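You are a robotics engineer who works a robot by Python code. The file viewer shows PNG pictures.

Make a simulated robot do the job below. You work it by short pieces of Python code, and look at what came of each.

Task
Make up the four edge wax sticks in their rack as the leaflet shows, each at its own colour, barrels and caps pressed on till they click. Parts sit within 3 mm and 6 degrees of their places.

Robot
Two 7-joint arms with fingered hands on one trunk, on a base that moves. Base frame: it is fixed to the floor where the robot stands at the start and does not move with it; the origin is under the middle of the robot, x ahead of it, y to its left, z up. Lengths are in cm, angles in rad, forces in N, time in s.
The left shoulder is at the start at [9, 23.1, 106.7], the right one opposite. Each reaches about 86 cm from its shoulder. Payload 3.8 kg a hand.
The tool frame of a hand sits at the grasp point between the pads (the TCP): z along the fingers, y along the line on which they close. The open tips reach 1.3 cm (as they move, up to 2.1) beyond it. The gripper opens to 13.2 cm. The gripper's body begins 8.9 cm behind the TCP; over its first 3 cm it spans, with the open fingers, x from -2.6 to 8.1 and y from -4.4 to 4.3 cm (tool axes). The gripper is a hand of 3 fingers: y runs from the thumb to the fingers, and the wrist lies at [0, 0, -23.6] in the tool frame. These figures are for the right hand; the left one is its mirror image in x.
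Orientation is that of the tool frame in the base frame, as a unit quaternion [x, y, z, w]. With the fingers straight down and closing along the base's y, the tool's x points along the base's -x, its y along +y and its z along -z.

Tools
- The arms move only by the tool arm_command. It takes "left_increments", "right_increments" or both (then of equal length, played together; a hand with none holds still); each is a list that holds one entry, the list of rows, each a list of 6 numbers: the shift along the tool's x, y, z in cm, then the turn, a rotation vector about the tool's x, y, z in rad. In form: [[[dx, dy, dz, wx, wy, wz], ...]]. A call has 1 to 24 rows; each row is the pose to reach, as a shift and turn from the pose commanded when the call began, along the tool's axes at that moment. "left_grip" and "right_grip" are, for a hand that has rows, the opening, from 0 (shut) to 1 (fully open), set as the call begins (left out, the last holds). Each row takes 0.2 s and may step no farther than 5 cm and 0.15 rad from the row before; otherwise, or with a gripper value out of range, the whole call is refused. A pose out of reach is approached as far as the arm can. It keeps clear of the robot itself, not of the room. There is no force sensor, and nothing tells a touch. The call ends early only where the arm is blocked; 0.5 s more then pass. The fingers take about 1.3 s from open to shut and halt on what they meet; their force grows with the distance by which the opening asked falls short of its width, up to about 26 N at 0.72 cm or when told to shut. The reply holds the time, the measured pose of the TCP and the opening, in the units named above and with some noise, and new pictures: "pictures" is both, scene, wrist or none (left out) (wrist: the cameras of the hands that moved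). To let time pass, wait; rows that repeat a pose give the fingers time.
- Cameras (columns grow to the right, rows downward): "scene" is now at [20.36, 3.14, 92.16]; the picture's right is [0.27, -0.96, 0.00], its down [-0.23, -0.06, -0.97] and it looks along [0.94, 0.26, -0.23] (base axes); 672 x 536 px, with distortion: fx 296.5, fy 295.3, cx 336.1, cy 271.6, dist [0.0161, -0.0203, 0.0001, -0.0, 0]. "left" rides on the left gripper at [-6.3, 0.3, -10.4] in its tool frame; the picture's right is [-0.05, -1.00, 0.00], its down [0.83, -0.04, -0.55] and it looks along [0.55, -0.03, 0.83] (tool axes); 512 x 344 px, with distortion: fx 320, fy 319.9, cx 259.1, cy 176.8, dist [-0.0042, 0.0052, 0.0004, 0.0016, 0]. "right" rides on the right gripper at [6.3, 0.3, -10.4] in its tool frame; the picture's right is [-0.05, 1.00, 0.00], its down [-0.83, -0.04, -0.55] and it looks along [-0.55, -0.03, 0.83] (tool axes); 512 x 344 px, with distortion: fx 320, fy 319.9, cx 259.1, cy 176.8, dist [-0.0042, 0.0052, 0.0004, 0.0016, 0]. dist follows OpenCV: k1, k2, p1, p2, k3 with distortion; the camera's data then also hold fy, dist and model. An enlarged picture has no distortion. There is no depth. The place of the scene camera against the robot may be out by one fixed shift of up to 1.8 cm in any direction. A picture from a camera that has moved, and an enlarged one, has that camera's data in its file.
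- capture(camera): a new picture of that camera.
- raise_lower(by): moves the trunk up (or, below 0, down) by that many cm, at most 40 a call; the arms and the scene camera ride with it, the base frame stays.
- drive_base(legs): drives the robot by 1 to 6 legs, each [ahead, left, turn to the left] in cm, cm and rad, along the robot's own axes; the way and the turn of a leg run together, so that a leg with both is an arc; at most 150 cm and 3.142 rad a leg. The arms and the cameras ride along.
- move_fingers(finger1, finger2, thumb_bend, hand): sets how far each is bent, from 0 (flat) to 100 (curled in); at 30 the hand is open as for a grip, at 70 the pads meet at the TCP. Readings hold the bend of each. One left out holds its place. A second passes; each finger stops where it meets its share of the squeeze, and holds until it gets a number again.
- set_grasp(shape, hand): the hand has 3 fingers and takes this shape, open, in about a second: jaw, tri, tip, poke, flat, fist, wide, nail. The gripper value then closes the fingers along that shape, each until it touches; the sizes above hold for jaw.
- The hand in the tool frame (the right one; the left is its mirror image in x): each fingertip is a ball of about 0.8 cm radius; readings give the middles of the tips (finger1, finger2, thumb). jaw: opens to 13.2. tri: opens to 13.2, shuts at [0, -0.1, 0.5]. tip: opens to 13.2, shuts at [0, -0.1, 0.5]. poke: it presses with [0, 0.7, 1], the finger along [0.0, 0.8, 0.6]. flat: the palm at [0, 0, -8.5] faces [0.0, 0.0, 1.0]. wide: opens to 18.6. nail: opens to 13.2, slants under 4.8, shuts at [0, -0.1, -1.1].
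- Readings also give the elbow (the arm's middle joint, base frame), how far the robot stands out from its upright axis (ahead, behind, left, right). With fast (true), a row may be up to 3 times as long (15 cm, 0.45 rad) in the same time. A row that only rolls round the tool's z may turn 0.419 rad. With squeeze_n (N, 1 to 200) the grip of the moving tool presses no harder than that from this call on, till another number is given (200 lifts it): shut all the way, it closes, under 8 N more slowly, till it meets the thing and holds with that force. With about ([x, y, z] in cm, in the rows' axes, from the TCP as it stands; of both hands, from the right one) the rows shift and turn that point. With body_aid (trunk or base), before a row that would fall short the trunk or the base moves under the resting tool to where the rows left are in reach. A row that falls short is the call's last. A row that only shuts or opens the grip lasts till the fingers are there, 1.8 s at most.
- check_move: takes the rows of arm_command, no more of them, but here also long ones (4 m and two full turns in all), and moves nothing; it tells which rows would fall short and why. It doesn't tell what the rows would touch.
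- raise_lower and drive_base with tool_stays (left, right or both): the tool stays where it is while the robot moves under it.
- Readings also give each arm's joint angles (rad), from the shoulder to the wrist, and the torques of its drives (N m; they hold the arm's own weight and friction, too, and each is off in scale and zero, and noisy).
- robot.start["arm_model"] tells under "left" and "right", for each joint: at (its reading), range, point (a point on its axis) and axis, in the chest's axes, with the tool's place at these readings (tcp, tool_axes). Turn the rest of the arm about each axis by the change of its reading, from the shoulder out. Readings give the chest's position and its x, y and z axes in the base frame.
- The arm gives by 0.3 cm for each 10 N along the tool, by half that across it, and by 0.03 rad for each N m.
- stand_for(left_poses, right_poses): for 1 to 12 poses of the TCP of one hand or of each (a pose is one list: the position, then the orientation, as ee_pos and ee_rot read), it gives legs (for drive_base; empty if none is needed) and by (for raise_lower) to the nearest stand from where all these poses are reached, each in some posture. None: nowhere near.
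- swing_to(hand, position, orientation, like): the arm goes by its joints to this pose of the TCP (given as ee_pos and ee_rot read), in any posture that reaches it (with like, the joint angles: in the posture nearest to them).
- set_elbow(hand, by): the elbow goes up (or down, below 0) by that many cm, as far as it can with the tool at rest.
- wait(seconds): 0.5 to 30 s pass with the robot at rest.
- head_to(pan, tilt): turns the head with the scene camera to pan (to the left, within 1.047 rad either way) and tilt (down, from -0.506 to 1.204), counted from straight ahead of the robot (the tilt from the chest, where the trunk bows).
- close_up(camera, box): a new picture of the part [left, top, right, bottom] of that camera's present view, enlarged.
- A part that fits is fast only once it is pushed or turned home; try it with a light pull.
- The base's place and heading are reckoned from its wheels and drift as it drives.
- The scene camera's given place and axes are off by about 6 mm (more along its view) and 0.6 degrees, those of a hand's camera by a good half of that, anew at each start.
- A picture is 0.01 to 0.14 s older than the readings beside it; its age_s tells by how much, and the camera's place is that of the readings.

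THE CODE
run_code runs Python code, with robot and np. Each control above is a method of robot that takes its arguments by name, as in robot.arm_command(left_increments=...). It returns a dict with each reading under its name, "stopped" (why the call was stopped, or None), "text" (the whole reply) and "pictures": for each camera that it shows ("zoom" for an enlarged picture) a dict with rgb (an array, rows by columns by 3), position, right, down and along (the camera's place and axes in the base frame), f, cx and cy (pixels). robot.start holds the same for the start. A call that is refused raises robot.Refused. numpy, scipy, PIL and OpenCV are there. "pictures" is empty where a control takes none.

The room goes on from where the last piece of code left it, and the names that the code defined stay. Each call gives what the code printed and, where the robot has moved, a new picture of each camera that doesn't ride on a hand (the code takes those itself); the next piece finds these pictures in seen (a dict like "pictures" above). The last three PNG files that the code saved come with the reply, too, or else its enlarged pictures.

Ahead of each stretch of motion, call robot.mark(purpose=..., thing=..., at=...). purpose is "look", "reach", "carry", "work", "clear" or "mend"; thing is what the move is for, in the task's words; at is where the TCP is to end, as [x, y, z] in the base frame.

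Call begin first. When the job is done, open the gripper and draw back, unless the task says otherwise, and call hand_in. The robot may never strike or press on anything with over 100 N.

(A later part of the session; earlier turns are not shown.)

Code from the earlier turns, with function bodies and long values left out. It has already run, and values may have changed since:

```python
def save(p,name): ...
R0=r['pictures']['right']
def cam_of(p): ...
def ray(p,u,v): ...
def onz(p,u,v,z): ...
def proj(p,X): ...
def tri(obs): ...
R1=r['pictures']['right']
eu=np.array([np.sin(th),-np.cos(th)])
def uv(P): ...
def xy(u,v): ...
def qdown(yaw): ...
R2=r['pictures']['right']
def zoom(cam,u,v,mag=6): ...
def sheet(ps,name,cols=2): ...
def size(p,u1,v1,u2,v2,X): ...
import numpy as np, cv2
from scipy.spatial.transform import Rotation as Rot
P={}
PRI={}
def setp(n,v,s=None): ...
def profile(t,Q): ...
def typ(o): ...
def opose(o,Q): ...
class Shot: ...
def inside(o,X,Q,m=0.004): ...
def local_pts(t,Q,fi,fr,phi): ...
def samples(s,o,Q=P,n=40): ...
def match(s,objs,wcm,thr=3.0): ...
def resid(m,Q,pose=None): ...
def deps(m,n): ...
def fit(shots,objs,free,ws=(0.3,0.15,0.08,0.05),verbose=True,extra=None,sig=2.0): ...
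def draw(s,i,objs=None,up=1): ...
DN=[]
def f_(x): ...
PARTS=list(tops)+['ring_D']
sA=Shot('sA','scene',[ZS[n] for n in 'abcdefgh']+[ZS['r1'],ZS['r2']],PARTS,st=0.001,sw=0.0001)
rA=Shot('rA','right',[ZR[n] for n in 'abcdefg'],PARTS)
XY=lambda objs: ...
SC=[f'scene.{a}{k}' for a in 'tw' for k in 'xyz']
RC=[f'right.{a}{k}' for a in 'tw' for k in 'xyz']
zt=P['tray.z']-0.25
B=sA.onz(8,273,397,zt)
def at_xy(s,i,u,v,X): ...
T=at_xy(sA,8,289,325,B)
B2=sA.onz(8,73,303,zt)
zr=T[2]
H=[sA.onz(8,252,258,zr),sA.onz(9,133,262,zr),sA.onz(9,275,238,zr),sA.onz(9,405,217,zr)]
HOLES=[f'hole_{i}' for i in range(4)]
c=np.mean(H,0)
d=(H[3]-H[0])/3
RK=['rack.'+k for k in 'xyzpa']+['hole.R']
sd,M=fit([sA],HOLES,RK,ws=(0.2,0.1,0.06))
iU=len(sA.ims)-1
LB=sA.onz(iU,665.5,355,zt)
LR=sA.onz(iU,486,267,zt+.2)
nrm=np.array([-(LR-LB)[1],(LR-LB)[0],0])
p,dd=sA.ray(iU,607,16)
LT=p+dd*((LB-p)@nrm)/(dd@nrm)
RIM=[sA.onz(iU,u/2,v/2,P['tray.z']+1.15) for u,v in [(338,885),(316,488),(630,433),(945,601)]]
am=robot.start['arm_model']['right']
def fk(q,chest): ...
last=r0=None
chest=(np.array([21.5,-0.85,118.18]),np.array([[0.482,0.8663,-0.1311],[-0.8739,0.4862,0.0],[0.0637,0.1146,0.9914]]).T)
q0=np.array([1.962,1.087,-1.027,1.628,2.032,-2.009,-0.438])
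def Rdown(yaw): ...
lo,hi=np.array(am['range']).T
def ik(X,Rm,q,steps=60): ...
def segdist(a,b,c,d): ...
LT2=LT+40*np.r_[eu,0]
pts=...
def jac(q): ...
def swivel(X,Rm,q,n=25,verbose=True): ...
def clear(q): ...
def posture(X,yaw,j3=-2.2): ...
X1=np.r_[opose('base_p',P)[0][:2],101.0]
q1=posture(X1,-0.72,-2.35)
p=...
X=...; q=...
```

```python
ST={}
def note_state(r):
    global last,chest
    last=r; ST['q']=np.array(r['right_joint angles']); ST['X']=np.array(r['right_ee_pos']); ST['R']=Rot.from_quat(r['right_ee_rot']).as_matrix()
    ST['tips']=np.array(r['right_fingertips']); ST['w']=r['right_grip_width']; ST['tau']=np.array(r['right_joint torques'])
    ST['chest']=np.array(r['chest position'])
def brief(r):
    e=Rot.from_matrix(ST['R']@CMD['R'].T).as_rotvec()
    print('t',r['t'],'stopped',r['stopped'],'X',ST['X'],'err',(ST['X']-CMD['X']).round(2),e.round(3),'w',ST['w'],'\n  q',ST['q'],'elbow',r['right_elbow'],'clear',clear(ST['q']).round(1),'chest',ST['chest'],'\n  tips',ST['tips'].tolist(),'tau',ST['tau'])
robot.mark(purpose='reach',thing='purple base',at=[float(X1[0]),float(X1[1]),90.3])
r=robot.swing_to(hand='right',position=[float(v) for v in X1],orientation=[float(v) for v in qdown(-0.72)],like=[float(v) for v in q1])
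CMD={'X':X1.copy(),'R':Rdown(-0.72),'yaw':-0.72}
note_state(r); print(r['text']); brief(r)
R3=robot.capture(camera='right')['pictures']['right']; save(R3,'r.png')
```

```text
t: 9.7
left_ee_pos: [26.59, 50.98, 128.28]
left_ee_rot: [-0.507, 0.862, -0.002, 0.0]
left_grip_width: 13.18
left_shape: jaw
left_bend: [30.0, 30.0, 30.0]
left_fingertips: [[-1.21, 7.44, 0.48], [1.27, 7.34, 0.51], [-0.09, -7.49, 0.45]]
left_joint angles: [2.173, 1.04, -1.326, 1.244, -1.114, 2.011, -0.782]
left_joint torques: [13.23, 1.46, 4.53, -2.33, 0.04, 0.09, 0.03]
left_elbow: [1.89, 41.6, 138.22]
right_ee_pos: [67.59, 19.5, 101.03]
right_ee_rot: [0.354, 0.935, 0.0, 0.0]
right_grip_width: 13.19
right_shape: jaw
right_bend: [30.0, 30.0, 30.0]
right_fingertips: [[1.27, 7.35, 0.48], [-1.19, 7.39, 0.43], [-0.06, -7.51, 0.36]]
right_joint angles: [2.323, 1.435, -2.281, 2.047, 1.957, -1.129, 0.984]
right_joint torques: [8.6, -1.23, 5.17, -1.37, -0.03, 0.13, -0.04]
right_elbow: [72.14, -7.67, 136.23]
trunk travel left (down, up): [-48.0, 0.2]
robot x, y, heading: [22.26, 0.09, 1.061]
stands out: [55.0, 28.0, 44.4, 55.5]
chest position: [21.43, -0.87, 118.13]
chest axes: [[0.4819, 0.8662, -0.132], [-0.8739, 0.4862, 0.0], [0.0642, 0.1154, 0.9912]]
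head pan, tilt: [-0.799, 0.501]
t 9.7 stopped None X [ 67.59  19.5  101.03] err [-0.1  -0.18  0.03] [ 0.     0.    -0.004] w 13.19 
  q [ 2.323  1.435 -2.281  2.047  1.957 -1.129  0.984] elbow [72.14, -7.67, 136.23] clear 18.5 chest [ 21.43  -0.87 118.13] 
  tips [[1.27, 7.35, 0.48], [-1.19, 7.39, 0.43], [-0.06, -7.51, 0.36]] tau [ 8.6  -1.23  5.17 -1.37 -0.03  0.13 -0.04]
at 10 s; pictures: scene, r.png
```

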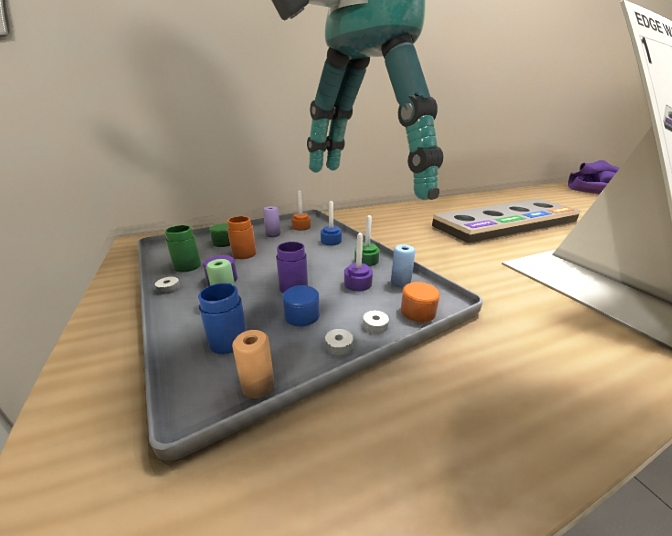

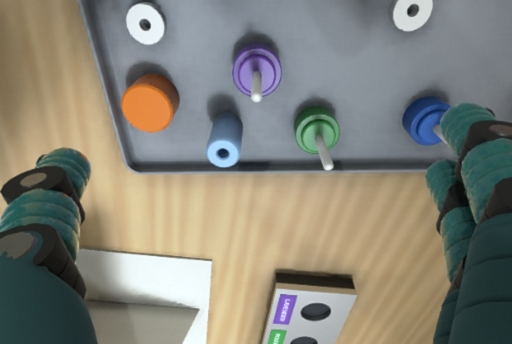

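```python
def shoot(name,cam,spots,objs,**kw):
    return Shot(name,cam,[zoom(cam,u,v,m) for u,v,m in spots],objs,**kw)
rB=shoot('rB','right',[(150,60,2.6),(270,110,2.2),(410,70,2.2),(310,310,4)],PARTS+HOLES)
sB=shoot('sB','scene',[(378,255,5.5),(240,330,5.5),(205,250,5.5),(505,215,4.5),(420,150,5),(325,135,5)],PARTS+HOLES)
fit([rB],PARTS,rB.names(),ws=(0.5,0.3,0.15,0.08)); fit([sB],PARTS+HOLES,sB.names(),ws=(0.2,0.1,0.06))
print([round(P[n],4) for n in rB.names()]); print([round(P[n],4) for n in sB.names()]); print(sB.p0,sA.p0,sB.pose()[0],sA.pose()[0])
ALL=XY(PARTS)+SC+RC+DN+['tray.z']+RK[:-1]+rA.names()+rB.names()+sB.names()
sd,M=fit([sA,rA,rB,sB],PARTS+HOLES,ALL,ws=(0.2,0.1,0.06,0.04))
print({n:(round(float(P[n]),3),round(float(sd[n]),3)) for n in ['base.R','base.Hp','tray.z']+SC+RC+RK+rA.names()+rB.names()+XY(['base_p'])})
sheet([draw(rB,i) for i in range(4)],'z0.png'); sheet([sB.ims[4],sB.ims[5]],'z1.png')
```

```text
fit: n 933 median |r| px 0.31 inliers 0.92
fit: n 1528 median |r| px 0.18 inliers 0.97
[np.float64(0.1541), np.float64(-0.0048), np.float64(-0.5177), np.float64(0.0011), np.float64(0.0014), np.float64(0.0022)]
[np.float64(0.0122), np.float64(-0.0106), np.float64(0.0058), np.float64(-0.0001), np.float64(0.0001), np.float64(-0.0002)]
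[ 38.28  12.92 105.61] [ 38.29  12.91 105.64] [ 38.31285228  14.48256734 105.54455486] [ 38.31053299  14.48312988 105.56883677]
fit: n 11383 median |r| px 0.21 inliers 0.97
{'base.R': (1.602, 0.008), 'base.Hp': (6.237, 0.031), 'tray.z': (87.908, 0.136), 'scene.tx': (-1.577, 0.122), 'scene.ty': (-0.213, 0.12), 'scene.tz': (0.709, 0.132), 'scene.wx': (0.003, 0.0), 'scene.wy': (0.002, 0.004), 'scene.wz': (-0.001, 0.002), 'right.tx': (0.017, 0.084), 'right.ty': (-0.284, 0.112), 'right.tz': (0.512, 0.146), 'right.wx': (0.001, 0.002), 'right.wy': (0.0, 0.003), 'right.wz': (-0.001, 0.004), 'rack.x': (96.227, 0.212), 'rack.y': (-1.256, 0.202), 'rack.z': (89.817, 0.133), 'rack.p': (6.457, 0.032), 'rack.a': (-0.899, 0.005), 'hole.R': (1.653, 0.009), 'rA.tx': (-0.005, 0.078), 'rA.ty': (-0.0, 0.078), 'rA.tz': (0.049, 0.078), 'rA.wx': (0.001, 0.002), 'rA.wy': (-0.001, 0.002), 'rA.wz': (-0.001, 0.002), 'rB.tx': (0.004, 0.078), 'rB.ty': (-0.007, 0.078), 'rB.tz': (-0.109, 0.071), 'rB.wx': (0.001, 0.002), 'rB.wy': (0.001, 0.002), 'rB.wz': (0.001, 0.002), 'base_p.x': (67.497, 0.087), 'base_p.y': (19.745, 0.087)}
at 10 s; pictures: z0.png, z1.png
```

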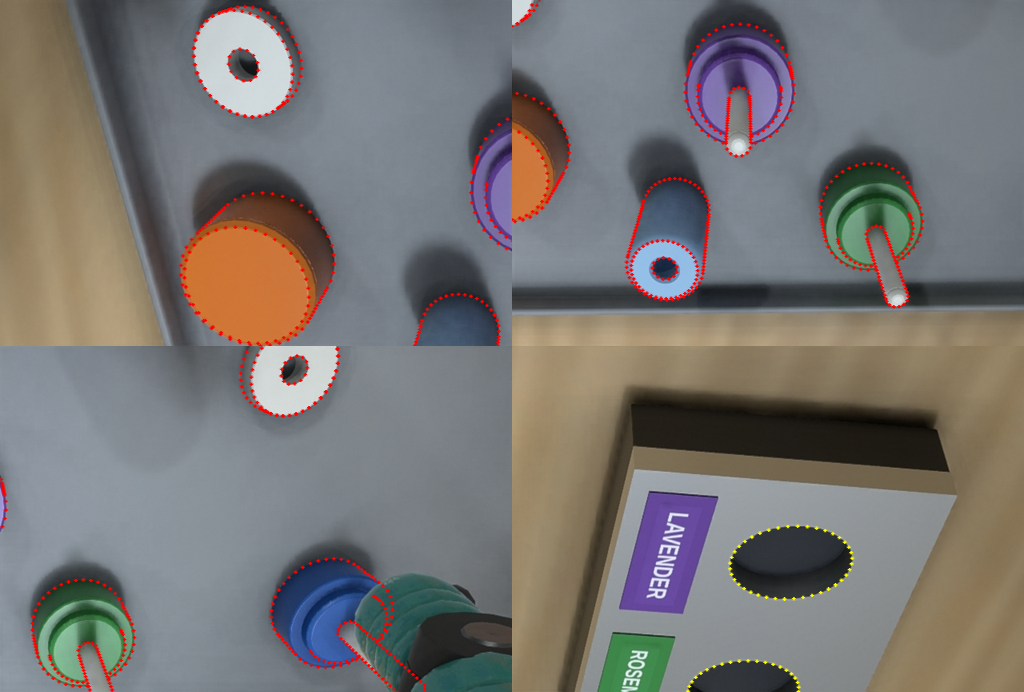

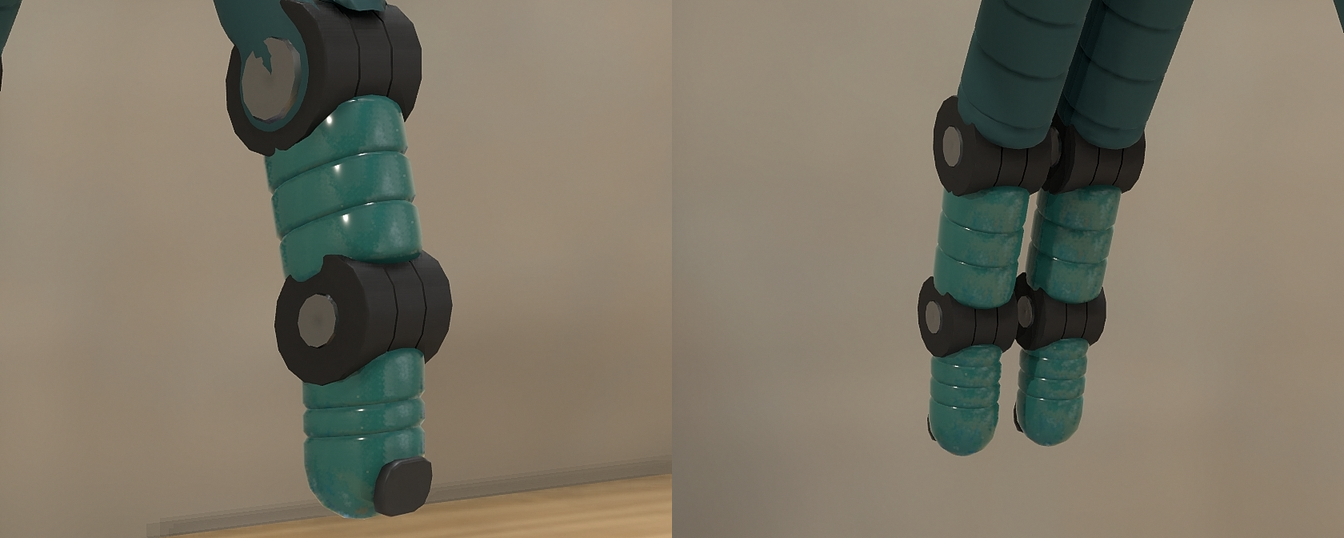

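```python
def tipsW(X=None,R=None): return ST['tips']@(ST['R'] if R is None else R).T+(ST['X'] if X is None else X)
rBt=[zoom('right',60,175,5),zoom('right',465,150,3.5)]
for p_ in rBt: rB.ims.append(p_); rB.f.append(cv2.GaussianBlur(p_['rgb'].astype(np.float32),(0,0),0.8))
def drawtips(s,i,W,r=0.8):
    im=s.ims[i]['rgb'].copy(); p,R=s.pose()
    for w in W:
        d=(w-p)/np.linalg.norm(w-p); a=np.cross(d,[0,0,1.]); a/=np.linalg.norm(a); b=np.cross(d,a)
        t=np.linspace(0,2*np.pi,36,endpoint=False)[:,None]
        for u,v in s.pix(i,np.vstack([w+r*(a*np.cos(t)+b*np.sin(t)),w])): cv2.circle(im,(int(u),int(v)),1,(255,0,0),-1)
    return im
W=tipsW(); print(W)
sheet([drawtips(sB,4,W),drawtips(sB,5,W),drawtips(rB,4,W),drawtips(rB,5,W)],'z0.png')
```

```text
[[ 71.50623612  25.84810953 100.55      ]
 [ 73.37588963  24.24886104 100.6       ]
 [ 62.66120242  13.83337363 100.67      ]]
at 10 s; pictures: z0.png
```

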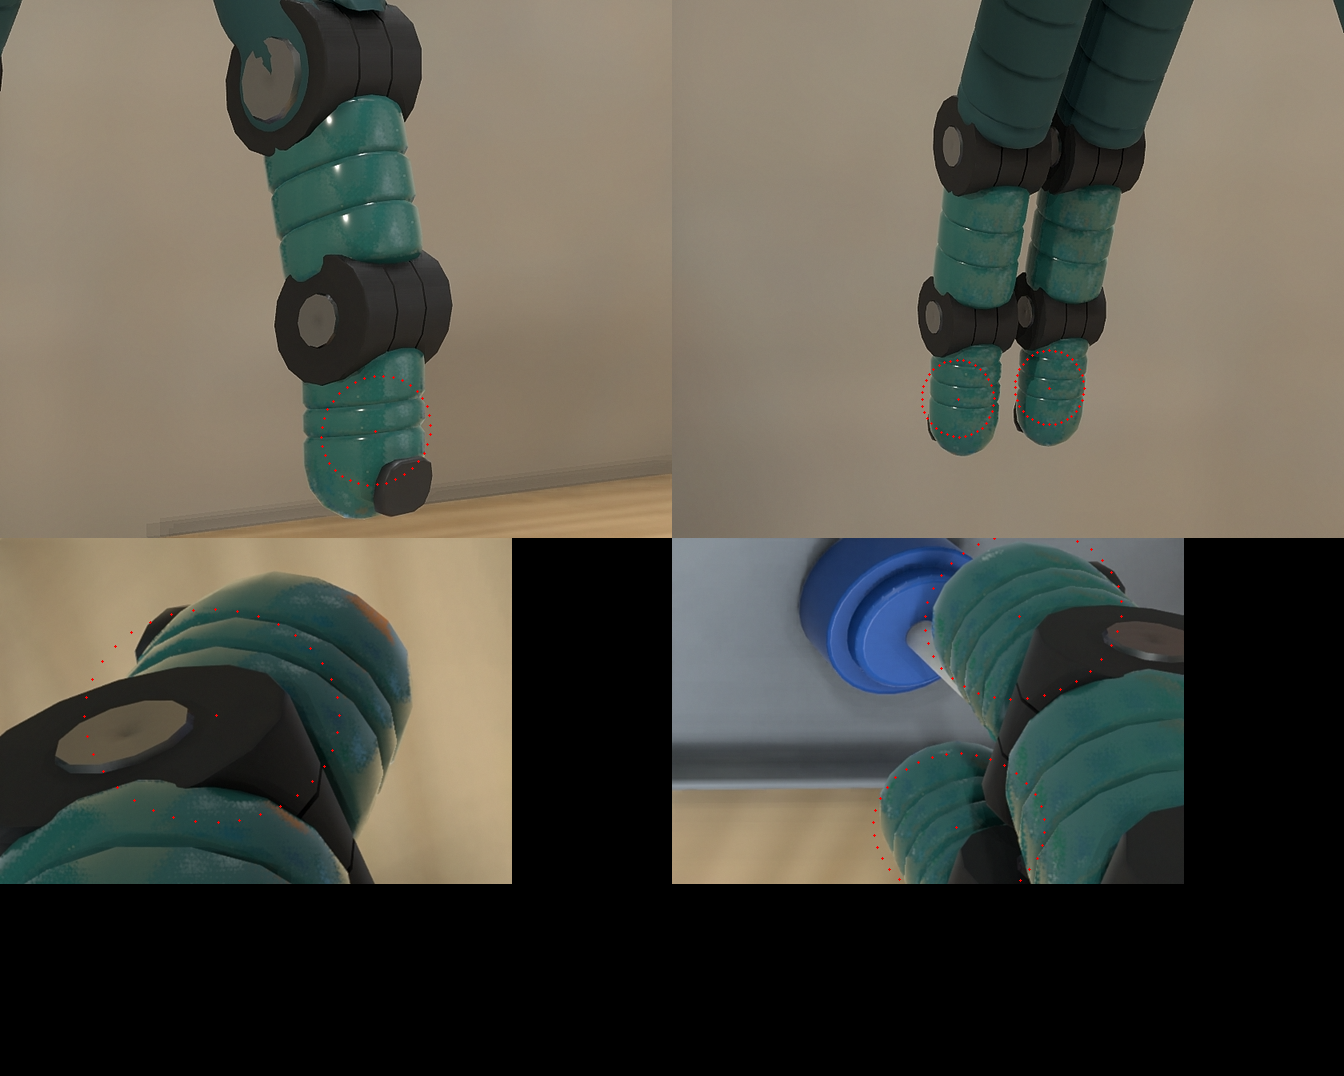

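```python
for p_,X,qv in [(R0,[40.21,-17.59,111.04],[0,1,0,0]),(R1,[40.43,-17.63,123.74],[0,1,-0.001,-0.004]),(R2,[57.26,27.1,123.9],[-0.506,0.862,0.002,0]),(R3,[67.59,19.5,101.03],[0.354,0.935,0,0])]:
    Rm=Rot.from_quat(qv).as_matrix(); print((Rm.T@(p_['position']-X)).round(3),(Rm.T@np.array([p_['right'],p_['down'],p_['along']]).T).T.round(4).tolist())
print(rB.p0,R3['position'])
```

```text
[  6.12   0.27 -10.34] [[-0.0513, 0.9987, -0.0003], [-0.831, -0.0429, -0.5545], [-0.5538, -0.0282, 0.8322]]
[  6.094   0.359 -10.422] [[-0.0525, 0.9986, -0.0026], [-0.8309, -0.0451, -0.5548], [-0.5541, -0.0269, 0.832]]
[  6.222   0.387 -10.471] [[-0.0498, 0.9988, 0.002], [-0.8326, -0.0403, -0.5524], [-0.5516, -0.0292, 0.8336]]
[  6.199   0.58  -10.31 ] [[-0.0534, 0.9987, 0.0002], [-0.8299, -0.0443, -0.5562], [-0.5554, -0.0299, 0.831]]
[ 63.33  24.04 111.34] [ 63.33  24.04 111.34]
at 10 s; pictures: none, as the robot has not moved
```

```python
MT=np.array([6.2,0.35,-10.4]); MR=np.array([[-0.0517,0.9987,0.0],[-0.8311,-0.0432,-0.5545],[-0.5537,-0.0286,0.8322]]).T
U_,_,V_=np.linalg.svd(MR); MR=U_@V_
def bind(s,X,R):
    "nominal pose of a hand shot from the mean of the two readings"
    Rc=s.R0@MR.T; Rm=Rot.from_matrix([Rc,R]).mean().as_matrix(); Xc=s.p0-Rm@MT
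    s.X=(Xc+np.array(X))/2; s.Rt=Rm; s.p0=s.X+Rm@MT; s.R0=Rm@MR
    for k in 'xyz': PRI[f'{s.name}.t{k}']=(0,0.06); PRI[f'{s.name}.w{k}']=(0,0.0015)
def tcp(s,Q=None):
    Q=Q or P; v=lambda a:np.array([Q[f'{s.name}.{a}{k}'] for k in 'xyz']); W=Rot.from_rotvec(v('w')).as_matrix()
    return s.p0+v('t')-W@s.Rt@MT, W@s.Rt
bind(rA,[57.25,27.21,123.98],Rot.from_quat([-0.506,0.862,0.001,0]).as_matrix()); bind(rB,ST['X'],ST['R'])
tipsB=ST['tips'].copy()
TIPOBS=[(sB,4,rB,tipsB[2],(364,459)),(sB,5,rB,tipsB[0],(291.5,422.5)),(sB,5,rB,tipsB[1],(378,414)),(rB,4,rB,tipsB[2],(287,158)),(rB,5,rB,tipsB[0],(335,82)),(rB,5,rB,tipsB[1],(278,272))]
def extra(Q):
    r=[]
    for s,i,h,t,q in TIPOBS:
        X,R=tcp(h,Q); W=X+R@t; D=np.linalg.norm(W-s.pose(Q)[0])
        r+=list((s.pix(i,W,Q)[0]-q)*D/s.ims[i]['f']/0.07)
    return np.array(r)
PRI['tray.z']=(88.3,3); PRI.pop('rack.z',None)
for n in DN:
    if n.split('.')[1][0]!='c': PRI[n]=(P[n],1.0)
fit([rA],PARTS,rA.names(),ws=(0.3,0.15)); fit([rB],PARTS,rB.names(),ws=(0.3,0.15))
sd,M=fit([sA,rA,rB,sB],PARTS+HOLES,ALL,ws=(0.1,0.08,0.06,0.04),extra=extra)
def show(ns): print({n:(round(float(P[n]),3),round(float(sd.get(n,0)),3)) for n in ns})
show(['base.R','base.Hp','tray.z']+SC+RC+RK+rA.names()+rB.names()+XY(['base_p'])); print((extra(P)*0.07).round(2))
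show(DN)
```

```text
fit: n 3148 median |r| px 0.19 inliers 0.94
fit: n 993 median |r| px 0.23 inliers 0.91
fit: n 11476 median |r| px 0.21 inliers 0.97
{'base.R': (1.593, 0.005), 'base.Hp': (6.201, 0.024), 'tray.z': (88.464, 0.097), 'scene.tx': (-1.555, 0.088), 'scene.ty': (-0.612, 0.078), 'scene.tz': (0.496, 0.068), 'scene.wx': (0.003, 0.0), 'scene.wy': (0.0, 0.003), 'scene.wz': (-0.003, 0.001), 'right.tx': (0.008, 0.04), 'right.ty': (-0.231, 0.03), 'right.tz': (0.187, 0.039), 'right.wx': (0.001, 0.001), 'right.wy': (0.002, 0.002), 'right.wz': (-0.003, 0.002), 'rack.x': (95.918, 0.143), 'rack.y': (-1.045, 0.133), 'rack.z': (90.367, 0.094), 'rack.p': (6.417, 0.024), 'rack.a': (-0.897, 0.003), 'hole.R': (1.642, 0.007), 'rA.tx': (-0.036, 0.052), 'rA.ty': (0.019, 0.051), 'rA.tz': (0.03, 0.055), 'rA.wx': (0.0, 0.001), 'rA.wy': (0.0, 0.001), 'rA.wz': (-0.0, 0.001), 'rB.tx': (0.036, 0.052), 'rB.ty': (-0.023, 0.051), 'rB.tz': (-0.031, 0.055), 'rB.wx': (-0.0, 0.001), 'rB.wy': (0.0, 0.001), 'rB.wz': (0.0, 0.001), 'base_p.x': (67.325, 0.057), 'base_p.y': (19.762, 0.052)}
[ 0.09  0.09 -0.06  0.02  0.04 -0.06 -0.02 -0.02  0.03 -0.11 -0.    0.06]
{'base.R': (1.593, 0.005), 'base.H': (1.805, 0.021), 'base.c': (0.118, 0.012), 'base.Rn': (1.208, 0.006), 'base.Hn': (2.193, 0.012), 'base.cn': (0.09, 0.014), 'base.Rp': (0.301, 0.002), 'base.Hp': (6.201, 0.024), 'base.cp': (0.159, 0.023), 'ring.R': (1.16, 0.004), 'ring.H': (0.858, 0.008), 'ring.c': (0.004, 0.003), 'ring.Ri': (0.348, 0.006), 'core.R': (1.139, 0.004), 'core.H': (4.395, 0.015), 'core.c': (0.158, 0.003), 'core.Ri': (0.366, 0.004), 'core.ci': (0.098, 0.006), 'core.cb': (0.139, 0.016), 'bar.R': (1.596, 0.005), 'bar.H': (4.007, 0.02), 'bar.c': (0.047, 0.006), 'bar.Rn': (1.432, 0.005), 'bar.Hn': (5.004, 0.016), 'bar.Ri': (1.253,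 0.004), 'cap.R': (1.691, 0.006), 'cap.H': (2.489, 0.01), 'cap.c': (0.133, 0.004), 'cap.cb': (0.025, 0.011), 'hole.R': (1.642, 0.007)}
at 10 s; pictures: none, as the robot has not moved
```

```python
from scipy.spatial.transform import Slerp
def plan(wps,vmax=4.5,acc=1.6,vend=None,slow=0.0):
    "wps: (X,R,corner radius). Rows along a rounded path with a smooth speed profile; the last `slow` cm at vend."
    pts=[CMD['X']]+[np.array(w[0],float) for w in wps]; Rs=[CMD['R']]+[w[1] for w in wps]
    V=[np.r_[p,12*Rot.from_matrix(R@Rs[0].T).as_rotvec()] for p,R in zip(pts,Rs)]
    D=[V[0]]
    for i in range(1,len(V)):
        rad=wps[i-1][2] if len(wps[i-1])>2 and i<len(V)-1 else 0
        if rad>0:
            a,b=V[i-1]-V[i],V[i+1]-V[i]; la,lb=np.linalg.norm(a),np.linalg.norm(b)
            A=V[i]+a*min(rad/la,np.linalg.norm(D[-1]-V[i])/la); B_=V[i]+b*min(rad/lb,0.5 if i<len(V)-2 else 1.0)
            for t in np.linspace(0,1,12): D.append((1-t)**2*A+2*t*(1-t)*V[i]+t*t*B_)
        else: D.append(V[i])
    D=np.array(D); dd=np.diff(D,axis=0)
    ds=np.maximum(np.linalg.norm(dd[:,:3],axis=1),np.linalg.norm(dd[:,3:],axis=1)/12/0.135*vmax)+1e-9
    S=np.r_[0,np.cumsum(ds)]; L=S[-1]
    s=np.linspace(0,L,600); sm=(s[1:]+s[:-1])/2
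    v=np.minimum(vmax,np.minimum(np.sqrt(2*acc*sm),np.sqrt(2*acc*(L-sm))))
    if vend: v=np.minimum(v,np.sqrt(vend**2+2*acc*np.maximum(0,L-slow-sm)))
    T=np.r_[0,np.cumsum(np.diff(s)/v)]; n=max(1,int(np.ceil(T[-1]-1e-6)))
    sk=np.interp(np.arange(1,n+1)*T[-1]/n,T,s)
    W=np.stack([np.interp(sk,S,D[:,k]) for k in range(6)],1)
    return [(w[:3],Rot.from_rotvec(w[3:]/12).as_matrix()@Rs[0]) for w in W]
def rows_of(ps): return [[float(v) for v in np.r_[CMD['R'].T@(X-CMD['X']),Rot.from_matrix(CMD['R'].T@R).as_rotvec()]] for X,R in ps]
def simclear(ps):
    q=ST['q'].copy(); c=99
    for X,R in ps: q,e=ik(X,R,q); c=min(c,clear(q))
    return round(c,1),q.round(2),round(e,4)
def run(ps,grip=None,squeeze=None,quiet=False):
    kw={}
    if grip is not None: kw['right_grip']=float(grip)
    if squeeze is not None: kw['squeeze_n']=float(squeeze)
    r=robot.arm_command(right_increments=[rows_of(ps)],**kw)
    CMD['X'],CMD['R']=ps[-1][0].copy(),ps[-1][1].copy(); note_state(r)
    if not quiet or r['stopped']: print(len(ps),'rows',end=' '); brief(r)
    if r['stopped']: print(r['text']); raise RuntimeError('stopped')
    return r
def pos(o): return opose(o,P)[0]
Xg=np.r_[pos('base_p')[:2],96.0]; Rg=Rdown(-0.72)
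Xg-=Rg@[0,0.12,0]
run(plan([(Xg,Rg)],acc=1.0),grip=4.7/13.2)
R4=robot.capture(camera='right')['pictures']['right']; save(R4,'r.png')
z=zoom('scene',365,140,2.0); save(z,'z0.png')
```

```text
5 rows t 11.1 stopped None X [67.23 19.56 95.93] err [-0.02 -0.11 -0.07] [-0.002  0.001 -0.001] w 6.3 
  q [ 2.077  1.422 -2.136  2.072  1.813 -1.073  1.072] elbow [73.59, -6.36, 132.99] clear 14.6 chest [ 21.44  -0.86 118.2 ] 
  tips [[1.19, 3.51, 0.44], [-1.19, 3.52, 0.5], [-0.02, -4.35, 0.43]] tau [ 9.7   0.7   5.14 -0.46 -0.1   0.09  0.01]
at 11 s; pictures: scene, r.png, z0.png
```

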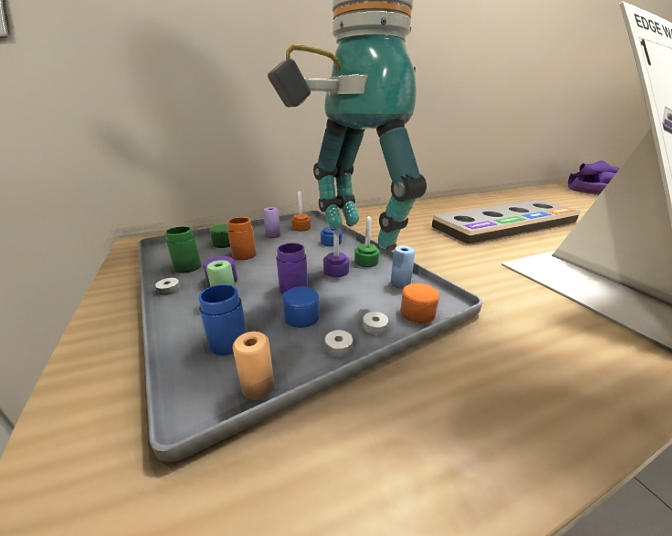

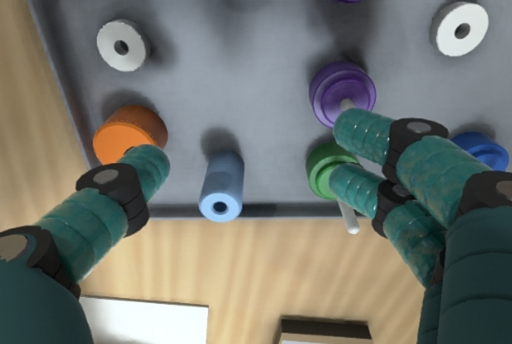

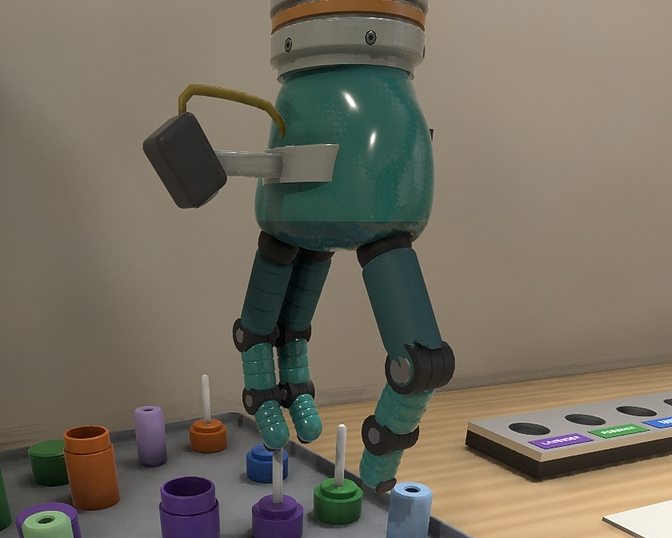

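```python
print(last['text'])
a=zoom('scene',350,240,5); b=zoom('scene',335,235,6); save(a,'z0.png')
c=zoom('right',345,120,3); save(c,'z1.png')
R5=robot.capture(camera='right')['pictures']['right']; save(R5,'r.png')
```

```text
t: 11.1
left_ee_pos: [26.51, 51.1, 128.21]
left_ee_rot: [-0.507, 0.862, -0.002, -0.001]
left_grip_width: 13.18
left_shape: jaw
left_bend: [30.0, 30.0, 30.0]
left_fingertips: [[-1.21, 7.44, 0.48], [1.27, 7.34, 0.51], [-0.09, -7.49, 0.45]]
left_joint angles: [2.164, 1.037, -1.33, 1.241, -1.115, 2.009, -0.785]
left_joint torques: [14.29, 2.55, 5.25, -1.86, 0.09, 0.23, 0.08]
left_elbow: [1.91, 41.35, 138.33]
right_ee_pos: [67.23, 19.56, 95.93]
right_ee_rot: [0.353, 0.936, -0.001, 0.0]
right_grip_width: 6.3
right_shape: jaw
right_bend: [54.0, 54.0, 47.0]
right_fingertips: [[1.19, 3.51, 0.44], [-1.19, 3.52, 0.5], [-0.02, -4.35, 0.43]]
right_joint angles: [2.077, 1.422, -2.136, 2.072, 1.813, -1.073, 1.072]
right_joint torques: [9.7, 0.7, 5.14, -0.46, -0.1, 0.09, 0.01]
right_elbow: [73.59, -6.36, 132.99]
right joints allow a turn about the tool's z of: [1.92, -4.014]
trunk travel left (down, up): [-48.0, 0.2]
robot x, y, heading: [22.26, 0.08, 1.061]
stands out: [55.1, 28.0, 44.4, 56.2]
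chest position: [21.44, -0.86, 118.2]
chest axes: [[0.4822, 0.8667, -0.1273], [-0.8739, 0.4862, 0.0], [0.0619, 0.1112, 0.9919]]
head pan, tilt: [-0.799, 0.501]
at 11 s; pictures: z0.png, z1.png, r.png
```

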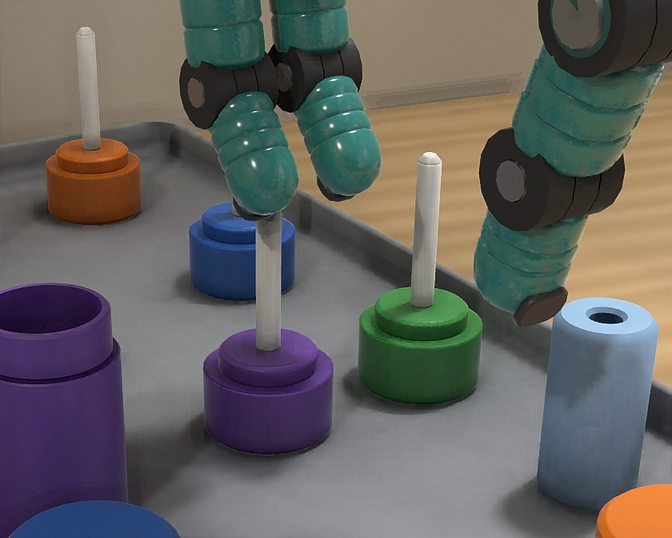

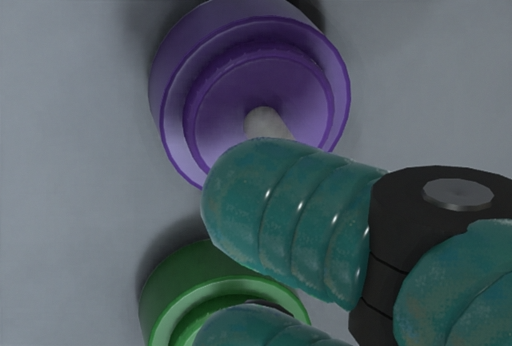

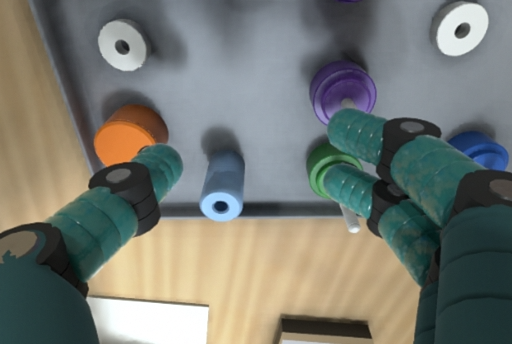

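```python
old={o:pos(o).copy() for o in PARTS}
sC=shoot('sC','scene',[(350,240,5),(378,255,5.5),(375,320,5.5),(240,330,5.5),(300,285,5.5),(300,220,5.5),(205,250,5.5),(250,370,5.5),(505,215,4.5)],PARTS+HOLES,st=0.15,sw=0.005)
oth=[o for o in PARTS if o!='base_p']
fit([sC],oth+HOLES,sC.names(),ws=(0.4,0.2,0.1,0.06)); print([round(float(P[n]),4) for n in sC.names()],sC.pose()[0],sB.pose()[0])
X=sC.onz(0,268,345,P['tray.z']+2.2); print(X); P['base_p.x'],P['base_p.y']=X[:2]
rC=shoot('rC','right',[(345,120,3),(130,90,2.5),(220,185,3.5),(450,80,2.2)],PARTS+HOLES); bind(rC,ST['X'],ST['R'])
fit([rC],oth,rC.names(),ws=(0.3,0.2,0.1,0.06)); print([round(float(P[n]),4) for n in rC.names()])
sd,M=fit([sC,rC],PARTS,XY(PARTS),ws=(0.3,0.15,0.08,0.05))
for o in PARTS: print(o,(pos(o)-old[o]).round(2)[:2],end='; ')
print(); print(pos('base_p'), CMD['R'].T@(pos('base_p')-CMD['X']))
sheet([draw(sC,0),draw(rC,0)],'z0.png')
```

```text
fit: n 3110 median |r| px 0.21 inliers 0.96
[0.0016, -0.0009, 0.0027, -0.0, 0.0001, -0.0002] [ 38.58023673  14.58028877 106.06236306] [ 38.5909148   14.60071708 105.91401291]
[69.9697598  23.0171738  90.66363459]
fit: n 425 median |r| px 0.25 inliers 0.95
[0.0128, -0.1105, -0.0765, 0.0, -0.0009, -0.0004]
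fit: n 3988 median |r| px 0.24 inliers 0.96
base_p [2.59 3.25]; base_g [0.01 0.  ]; base_b [0.01 0.  ]; base_o [0.01 0.  ]; core_b [0. 0.]; core_p [-0.01 -0.  ]; core_g [0. 0.]; core_o [0. 0.]; ring_A [-0.  0.]; ring_B [-0.  0.]; ring_C [0. 0.]; bar_b [-0. -0.]; bar_p [-0.01 -0.01]; bar_o [-0.01 -0.  ]; bar_g [-0. -0.]; cap_b [-0.  0.]; cap_o [-0. -0.]; cap_g [ 0. -0.]; cap_p [0. 0.]; ring_D [-0. -0.]; 
[69.91919556 23.00797927 88.46363459] [0.19033956 4.27074801 7.53636541]
at 11 s; pictures: z0.png
```

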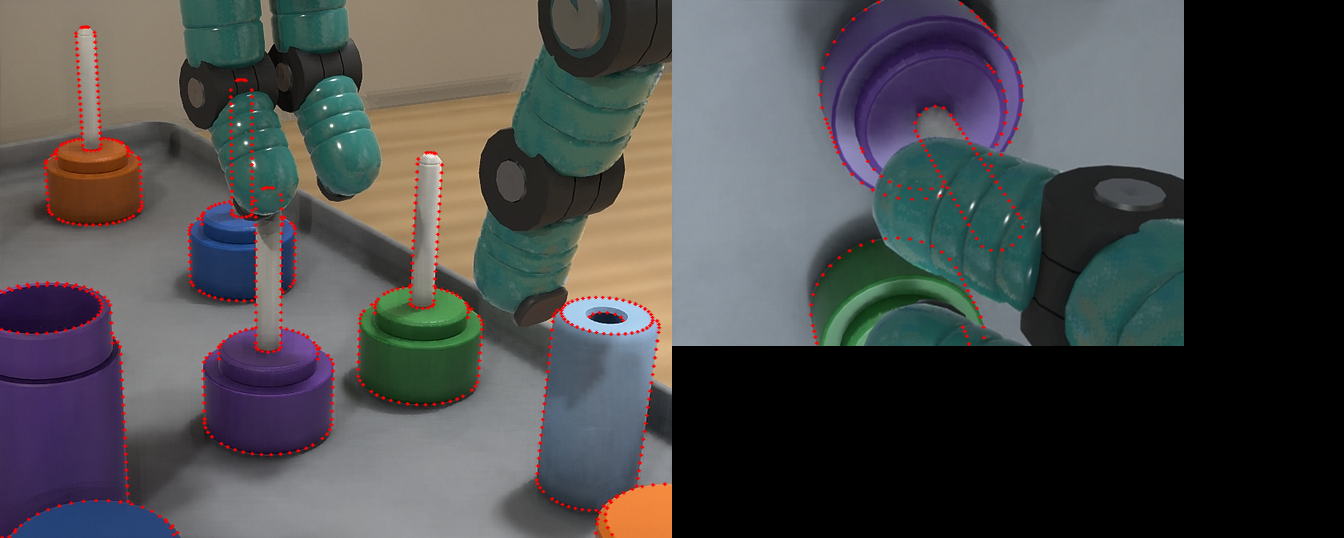

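```python
sC.ims.append(z); sC.f.append(cv2.GaussianBlur(z['rgb'].astype(np.float32),(0,0),0.8)); iz=len(sC.ims)-1
Xt,Rt=tcp(rC)
def intool(s,i,u,v,x):
    p,d=s.ray(i,u,v); p=Rt.T@(p-Xt); d=Rt.T@d; return (p+d*(x-p[0])/d[0]).round(2)
print('thumb PIP',intool(sC,iz,402,368,1.2),'DIP',intool(sC,0,510,179,1.05),'tip',intool(sC,0,520,265,0),'root',intool(sC,iz,385,250,0))
print('f1 PIP',intool(sC,iz,240,335,2.15),'DIP',intool(sC,0,196,92,2.05),'tip',intool(sC,0,262,178,1.2),'f2 tip',intool(sC,0,346,162,-1.2),'root',intool(sC,iz,276,248,1.2))
e=zoom('scene',375,195,4); save(e,'z0.png')
```

```text
thumb PIP [ 1.2  -5.82 -4.97] DIP [ 1.05 -4.37 -1.77] tip [ 0.   -3.72  0.31] root [ 0.   -3.01 -9.03]
f1 PIP [ 2.15  5.24 -4.71] DIP [ 2.05  4.65 -1.35] tip [1.2  3.32 0.39] f2 tip [-1.2   3.47  0.5 ] root [ 1.2   3.23 -8.9 ]
at 11 s; pictures: z0.png
```

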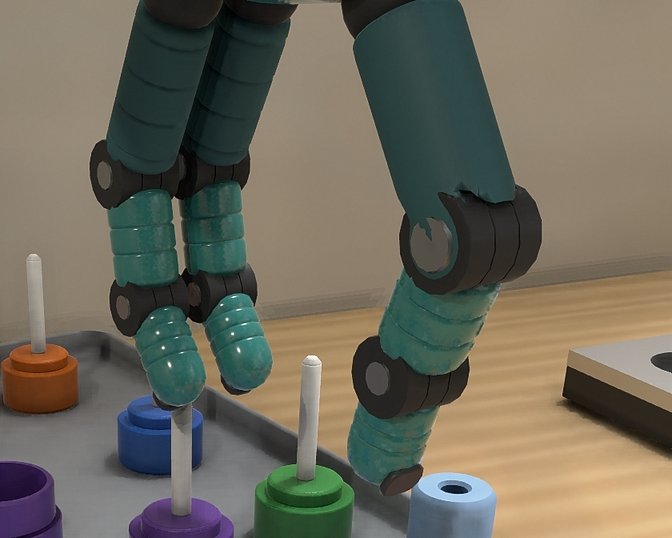

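```python
TZ=P['tray.z']; zt=TZ-0.25
LB=sA.onz(iU,665.5,355,zt); LR=sA.onz(iU,486,267,zt+.2)
nrm=np.array([-(LR-LB)[1],(LR-LB)[0],0]); p,dd=sA.ray(iU,607,16); LT=p+dd*((LB-p)@nrm)/(dd@nrm); LT2=LT+40*np.r_[eu,0]; print('leaflet top',LT)
RIM=np.array([sA.onz(iU,u/2,v/2,TZ+1.15) for u,v in [(336,878),(316,488),(630,433),(945,601)]]); print(RIM.round(1))
WALL=sA.onz(iU,137,243,zt); print('wall v',uv(WALL),uv(sA.onz(iU,530,195,zt)))
def fingers(w):
    yf=w/2+0.75; yt=w/2+0.87; S=[]
    def seg(a,b,ra,rb,n=5):
        for t in np.linspace(0,1,n): S.append(np.r_[np.array(a)*(1-t)+np.array(b)*t,ra*(1-t)+rb*t])
    for x in (1.2,-1.2):
        tip=[x,yf,0.5]; dip=[x,yf+1.35,-1.35]; pip=[x,5.24-0.35*(3.35-yf),-4.7]
        seg(tip,dip,0.82,1.05); seg(dip,pip,1.05,1.15); seg(pip,[x,3.2,-8.9],1.15,1.1)
    tip=[0,-yt,0.4]; dip=[0,-yt-0.7-0.2*(3.72-yt),-1.7]; pip=[0,-5.82+0.35*(3.72-yt),-5]
    seg(tip,dip,0.95,1.25); seg(dip,pip,1.25,1.45); seg(pip,[0,-3,-9],1.45,1.35)
    return np.array(S)
def cyls(o):
    t=typ(o); c=pos(o); g=lambda n:P[t+'.'+n]
    if t=='base': return [(c,g('R'),g('H')),(c,g('Rn'),g('Hn')),(c,g('Rp'),g('Hp'))]
    if t=='bar': return [(c,g('R'),g('Hn'))]
    return [(c,g('R'),g('H'))]
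def hand_clear(X,R,w,objs,rim=True):
    S=fingers(w); W=S[:,:3]@R.T+X; r=S[:,3]; best=(9,None)
    for o in objs:
        for c,Rr,Hh in cyls(o):
            dr=np.maximum(np.hypot(*(W[:,:2]-c[:2]).T)-Rr,0); dz=np.maximum(W[:,2]-c[2]-Hh,0)
            best=min(best,(float((np.hypot(dr,dz)-r).min()),o),key=lambda a:a[0])
    if rim:
        for k in range(4):
            a,b=RIM[k],RIM[(k+1)%4]; e=(b-a)[:2]/np.linalg.norm((b-a)[:2]); d=W[:,:2]-a[:2]
            ins=d[:,0]*e[1]-d[:,1]*e[0]   # >0 inside
            dr=np.maximum(np.maximum(ins-0.45,-ins),0); dz=np.maximum(W[:,2]-a[2],0)
            best=min(best,(float((np.hypot(dr,dz)-r).min()),'rim'),key=lambda a:a[0])
    return best
GH={'base':1.3,'ring':0.85,'core':3.2,'bar':3.0,'cap':1.7}   # height of the tips' middles over the part's foot
def yaw_table(o,objs,w=None,step=0.15,yaws=None):
    t=typ(o); w=w or 2*P[t+'.R']+1.0; out=[]
    for y in (yaws if yaws is not None else np.arange(-1.5,2.3,step)):
        R=Rdown(y); X=pos(o)+[0,0,GH[t]+0.45]-R@[0,0.12,0]
        out.append((round(float(y),2),)+hand_clear(X,R,w,[k for k in objs if k!=o]))
    return out
left=list(PARTS)
for t in ('base','ring','core','bar','cap'):
    for o in [k for k in PARTS if typ(k)==t]:
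        print(o,' '.join(f'{y}:{c:.1f}' for y,c,n in yaw_table(o,left,step=0.25)))
    left=[k for k in left if typ(k)!=t]
```

```text
leaflet top [ 74.50858385   0.16086116 114.51169281]
[[45.  26.7 89.6]
 [69.7 52.5 89.6]
 [90.9 33.3 89.6]
 [65.7  6.6 89.6]]
wall v [-0.36584351 53.1628981 ] [101.74355171  52.58418733]
base_p -1.5:-0.2 -1.25:0.5 -1.0:1.3 -0.75:1.1 -0.5:1.0 -0.25:0.9 0.0:0.9 0.25:0.1 0.5:-0.7 0.75:-1.2 1.0:-1.0 1.25:-1.1 1.5:-0.5 1.75:0.5 2.0:1.6 2.25:2.1
base_g -1.5:-0.6 -1.25:-0.2 -1.0:-0.1 -0.75:-0.4 -0.5:0.0 -0.25:0.5 0.0:-0.1 0.25:-0.7 0.5:-1.0 0.75:-0.8 1.0:-1.0 1.25:-0.9 1.5:-0.6 1.75:0.1 2.0:-0.1 2.25:-0.1
base_b -1.5:-0.0 -1.25:0.3 -1.0:0.9 -0.75:0.9 -0.5:1.1 -0.25:1.1 0.0:0.5 0.25:0.0 0.5:-0.3 0.75:-0.4 1.0:-0.4 1.25:-0.2 1.5:0.2 1.75:0.7 2.0:1.4 2.25:1.4
base_o -1.5:0.9 -1.25:0.9 -1.0:0.8 -0.75:0.9 -0.5:0.8 -0.25:0.9 0.0:1.1 0.25:0.3 0.5:-0.7 0.75:-1.1 1.0:-0.6 1.25:-1.1 1.5:-0.6 1.75:0.4 2.0:1.1 2.25:0.9
ring_A -1.5:-1.1 -1.25:-1.0 -1.0:-1.1 -0.75:-1.1 -0.5:-0.7 -0.25:-0.8 0.0:-0.8 0.25:-0.6 0.5:-0.8 0.75:-0.8 1.0:-0.8 1.25:-0.7 1.5:-0.9 1.75:-1.4 2.0:-1.4 2.25:-0.9
ring_B -1.5:0.0 -1.25:-0.4 -1.0:-0.6 -0.75:-0.6 -0.5:-0.6 -0.25:-0.3 0.0:0.1 0.25:-0.4 0.5:-1.0 0.75:-1.2 1.0:-0.9 1.25:-0.4 1.5:-0.3 1.75:-0.5 2.0:-0.6 2.25:-0.5
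ring_C -1.5:-0.5 -1.25:-0.7 -1.0:-0.9 -0.75:-0.9 -0.5:-0.9 -0.25:-0.9 0.0:-0.6 0.25:0.1 0.5:0.1 0.75:-0.3 1.0:-0.4 1.25:-0.5 1.5:-0.8 1.75:-0.8 2.0:-0.8 2.25:-0.8
ring_D -1.5:-0.3 -1.25:-0.8 -1.0:-0.5 -0.75:0.5 -0.5:0.5 -0.25:0.1 0.0:0.4 0.25:0.1 0.5:0.3 0.75:1.2 1.0:1.7 1.25:0.7 1.5:-0.1 1.75:-0.3 2.0:-0.1 2.25:-0.3
core_b -1.5:0.7 -1.25:0.6 -1.0:0.6 -0.75:0.9 -0.5:1.4 -0.25:1.8 0.0:1.5 0.25:1.3 0.5:1.2 0.75:1.2 1.0:1.1 1.25:0.8 1.5:0.7 1.75:0.8 2.0:1.0 2.25:0.7
core_p -1.5:1.1 -1.25:1.6 -1.0:2.4 -0.75:3.2 -0.5:3.0 -0.25:2.7 0.0:2.3 0.25:2.0 0.5:2.1 0.75:1.8 1.0:1.2 1.25:1.1 1.5:1.4 1.75:1.1 2.0:1.3 2.25:1.9
core_g -1.5:0.0 -1.25:0.0 -1.0:0.2 -0.75:0.2 -0.5:0.0 -0.25:0.1 0.0:0.3 0.25:0.8 0.5:0.7 0.75:0.7 1.0:1.1 1.25:1.4 1.5:0.6 1.75:0.1 2.0:0.0 2.25:-0.1
core_o -1.5:0.7 -1.25:-0.1 -1.0:-0.4 -0.75:-0.2 -0.5:-0.3 -0.25:-0.4 0.0:0.1 0.25:0.9 0.5:1.4 0.75:1.3 1.0:1.2 1.25:1.2 1.5:1.2 1.75:1.2 2.0:0.5 2.25:-0.1
bar_b -1.5:1.8 -1.25:2.5 -1.0:3.1 -0.75:3.8 -0.5:3.3 -0.25:2.8 0.0:2.5 0.25:2.0 0.5:1.5 0.75:1.2 1.0:1.3 1.25:1.7 1.5:2.3 1.75:2.7 2.0:3.0 2.25:3.6
bar_p -1.5:0.4 -1.25:-0.0 -1.0:-0.1 -0.75:0.1 -0.5:0.6 -0.25:1.3 0.0:2.0 0.25:2.6 0.5:2.6 0.75:1.9 1.0:1.2 1.25:0.5 1.5:0.1 1.75:0.0 2.0:0.3 2.25:0.2
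bar_o -1.5:1.2 -1.25:0.7 -1.0:0.4 -0.75:0.4 -0.5:0.7 -0.25:0.4 0.0:0.4 0.25:0.6 0.5:0.2 0.75:0.5 1.0:0.2 1.25:0.4 1.5:1.1 1.75:1.6 2.0:1.2 2.25:0.6
bar_g -1.5:1.6 -1.25:2.0 -1.0:2.0 -0.75:1.4 -0.5:0.9 -0.25:0.8 0.0:1.1 0.25:1.4 0.5:0.6 0.75:0.2 1.0:0.4 1.25:1.1 1.5:1.6 1.75:1.8 2.0:1.5 2.25:1.0
cap_b -1.5:4.4 -1.25:3.9 -1.0:3.6 -0.75:3.5 -0.5:3.7 -0.25:4.0 0.0:4.5 0.25:4.4 0.5:4.5 0.75:5.0 1.0:5.3 1.25:4.6 1.5:3.9 1.75:3.5 2.0:3.3 2.25:3.3
cap_o -1.5:-0.2 -1.25:-0.4 -1.0:-0.4 -0.75:-0.4 -0.5:-0.4 -0.25:-0.4 0.0:-0.2 0.25:0.3 0.5:1.0 0.75:0.9 1.0:0.3 1.25:-0.2 1.5:-0.3 1.75:-0.3 2.0:-0.3 2.25:-0.3
cap_g -1.5:1.1 -1.25:0.9 -1.0:0.9 -0.75:1.0 -0.5:0.9 -0.25:0.9 0.0:1.1 0.25:1.5 0.5:2.0 0.75:2.6 1.0:3.4 1.25:2.7 1.5:2.0 1.75:1.4 2.0:1.1 2.25:0.9
cap_p -1.5:4.2 -1.25:4.7 -1.0:4.9 -0.75:4.7 -0.5:4.7 -0.25:3.9 0.0:3.4 0.25:3.0 0.5:2.9 0.75:3.0 1.0:2.9 1.25:2.9 1.5:3.2 1.75:3.6 2.0:4.3 2.25:4.6
at 11 s; pictures: none, as the robot has not moved
```

```python
ontray=list(PARTS)
Rg=Rdown(-0.72); Xg=pos('base_p')+[0,0,1.4+0.45]-Rg@[0,0.05,0]
print(hand_clear(Xg,Rg,5.4,[o for o in ontray if o!='base_p']))
ps=plan([(CMD['X']+[0,0,1.0],Rg,1.0),(np.r_[Xg[:2],97.0],Rg,1.5),(Xg,Rg)],acc=0.9,vmax=2.5); print(len(ps),simclear(ps[::3]+ps[-1:]))
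robot.mark(purpose='reach',thing='purple base',at=[float(v) for v in Xg])
run(ps)
sheet([zoom('right',256,170,1.5),zoom('scene',340,240,4)],'z0.png')
```

```text
(0.6820402298577777, 'ring_D')
8 (np.float64(13.1), array([ 1.94,  1.29, -2.14,  1.89,  1.81, -0.96,  1.  ]), np.float64(0.0001))
8 rows t 13.5 stopped None X [69.86 22.92 90.39] err [-0.03 -0.05  0.08] [0.001 0.002 0.001] w 4.69 
  q [ 1.906  1.293 -2.105  1.885  1.798 -0.976  1.005] elbow [73.98, -1.79, 130.14] clear 12.7 chest [ 21.42  -0.89 118.21] 
  tips [[1.22, 3.14, 0.52], [-1.2, 3.05, 0.48], [0.01, -3.21, 0.4]] tau [10.5   2.23  4.72 -0.4  -0.12  0.29  0.02]
at 13 s; pictures: scene, z0.png
```

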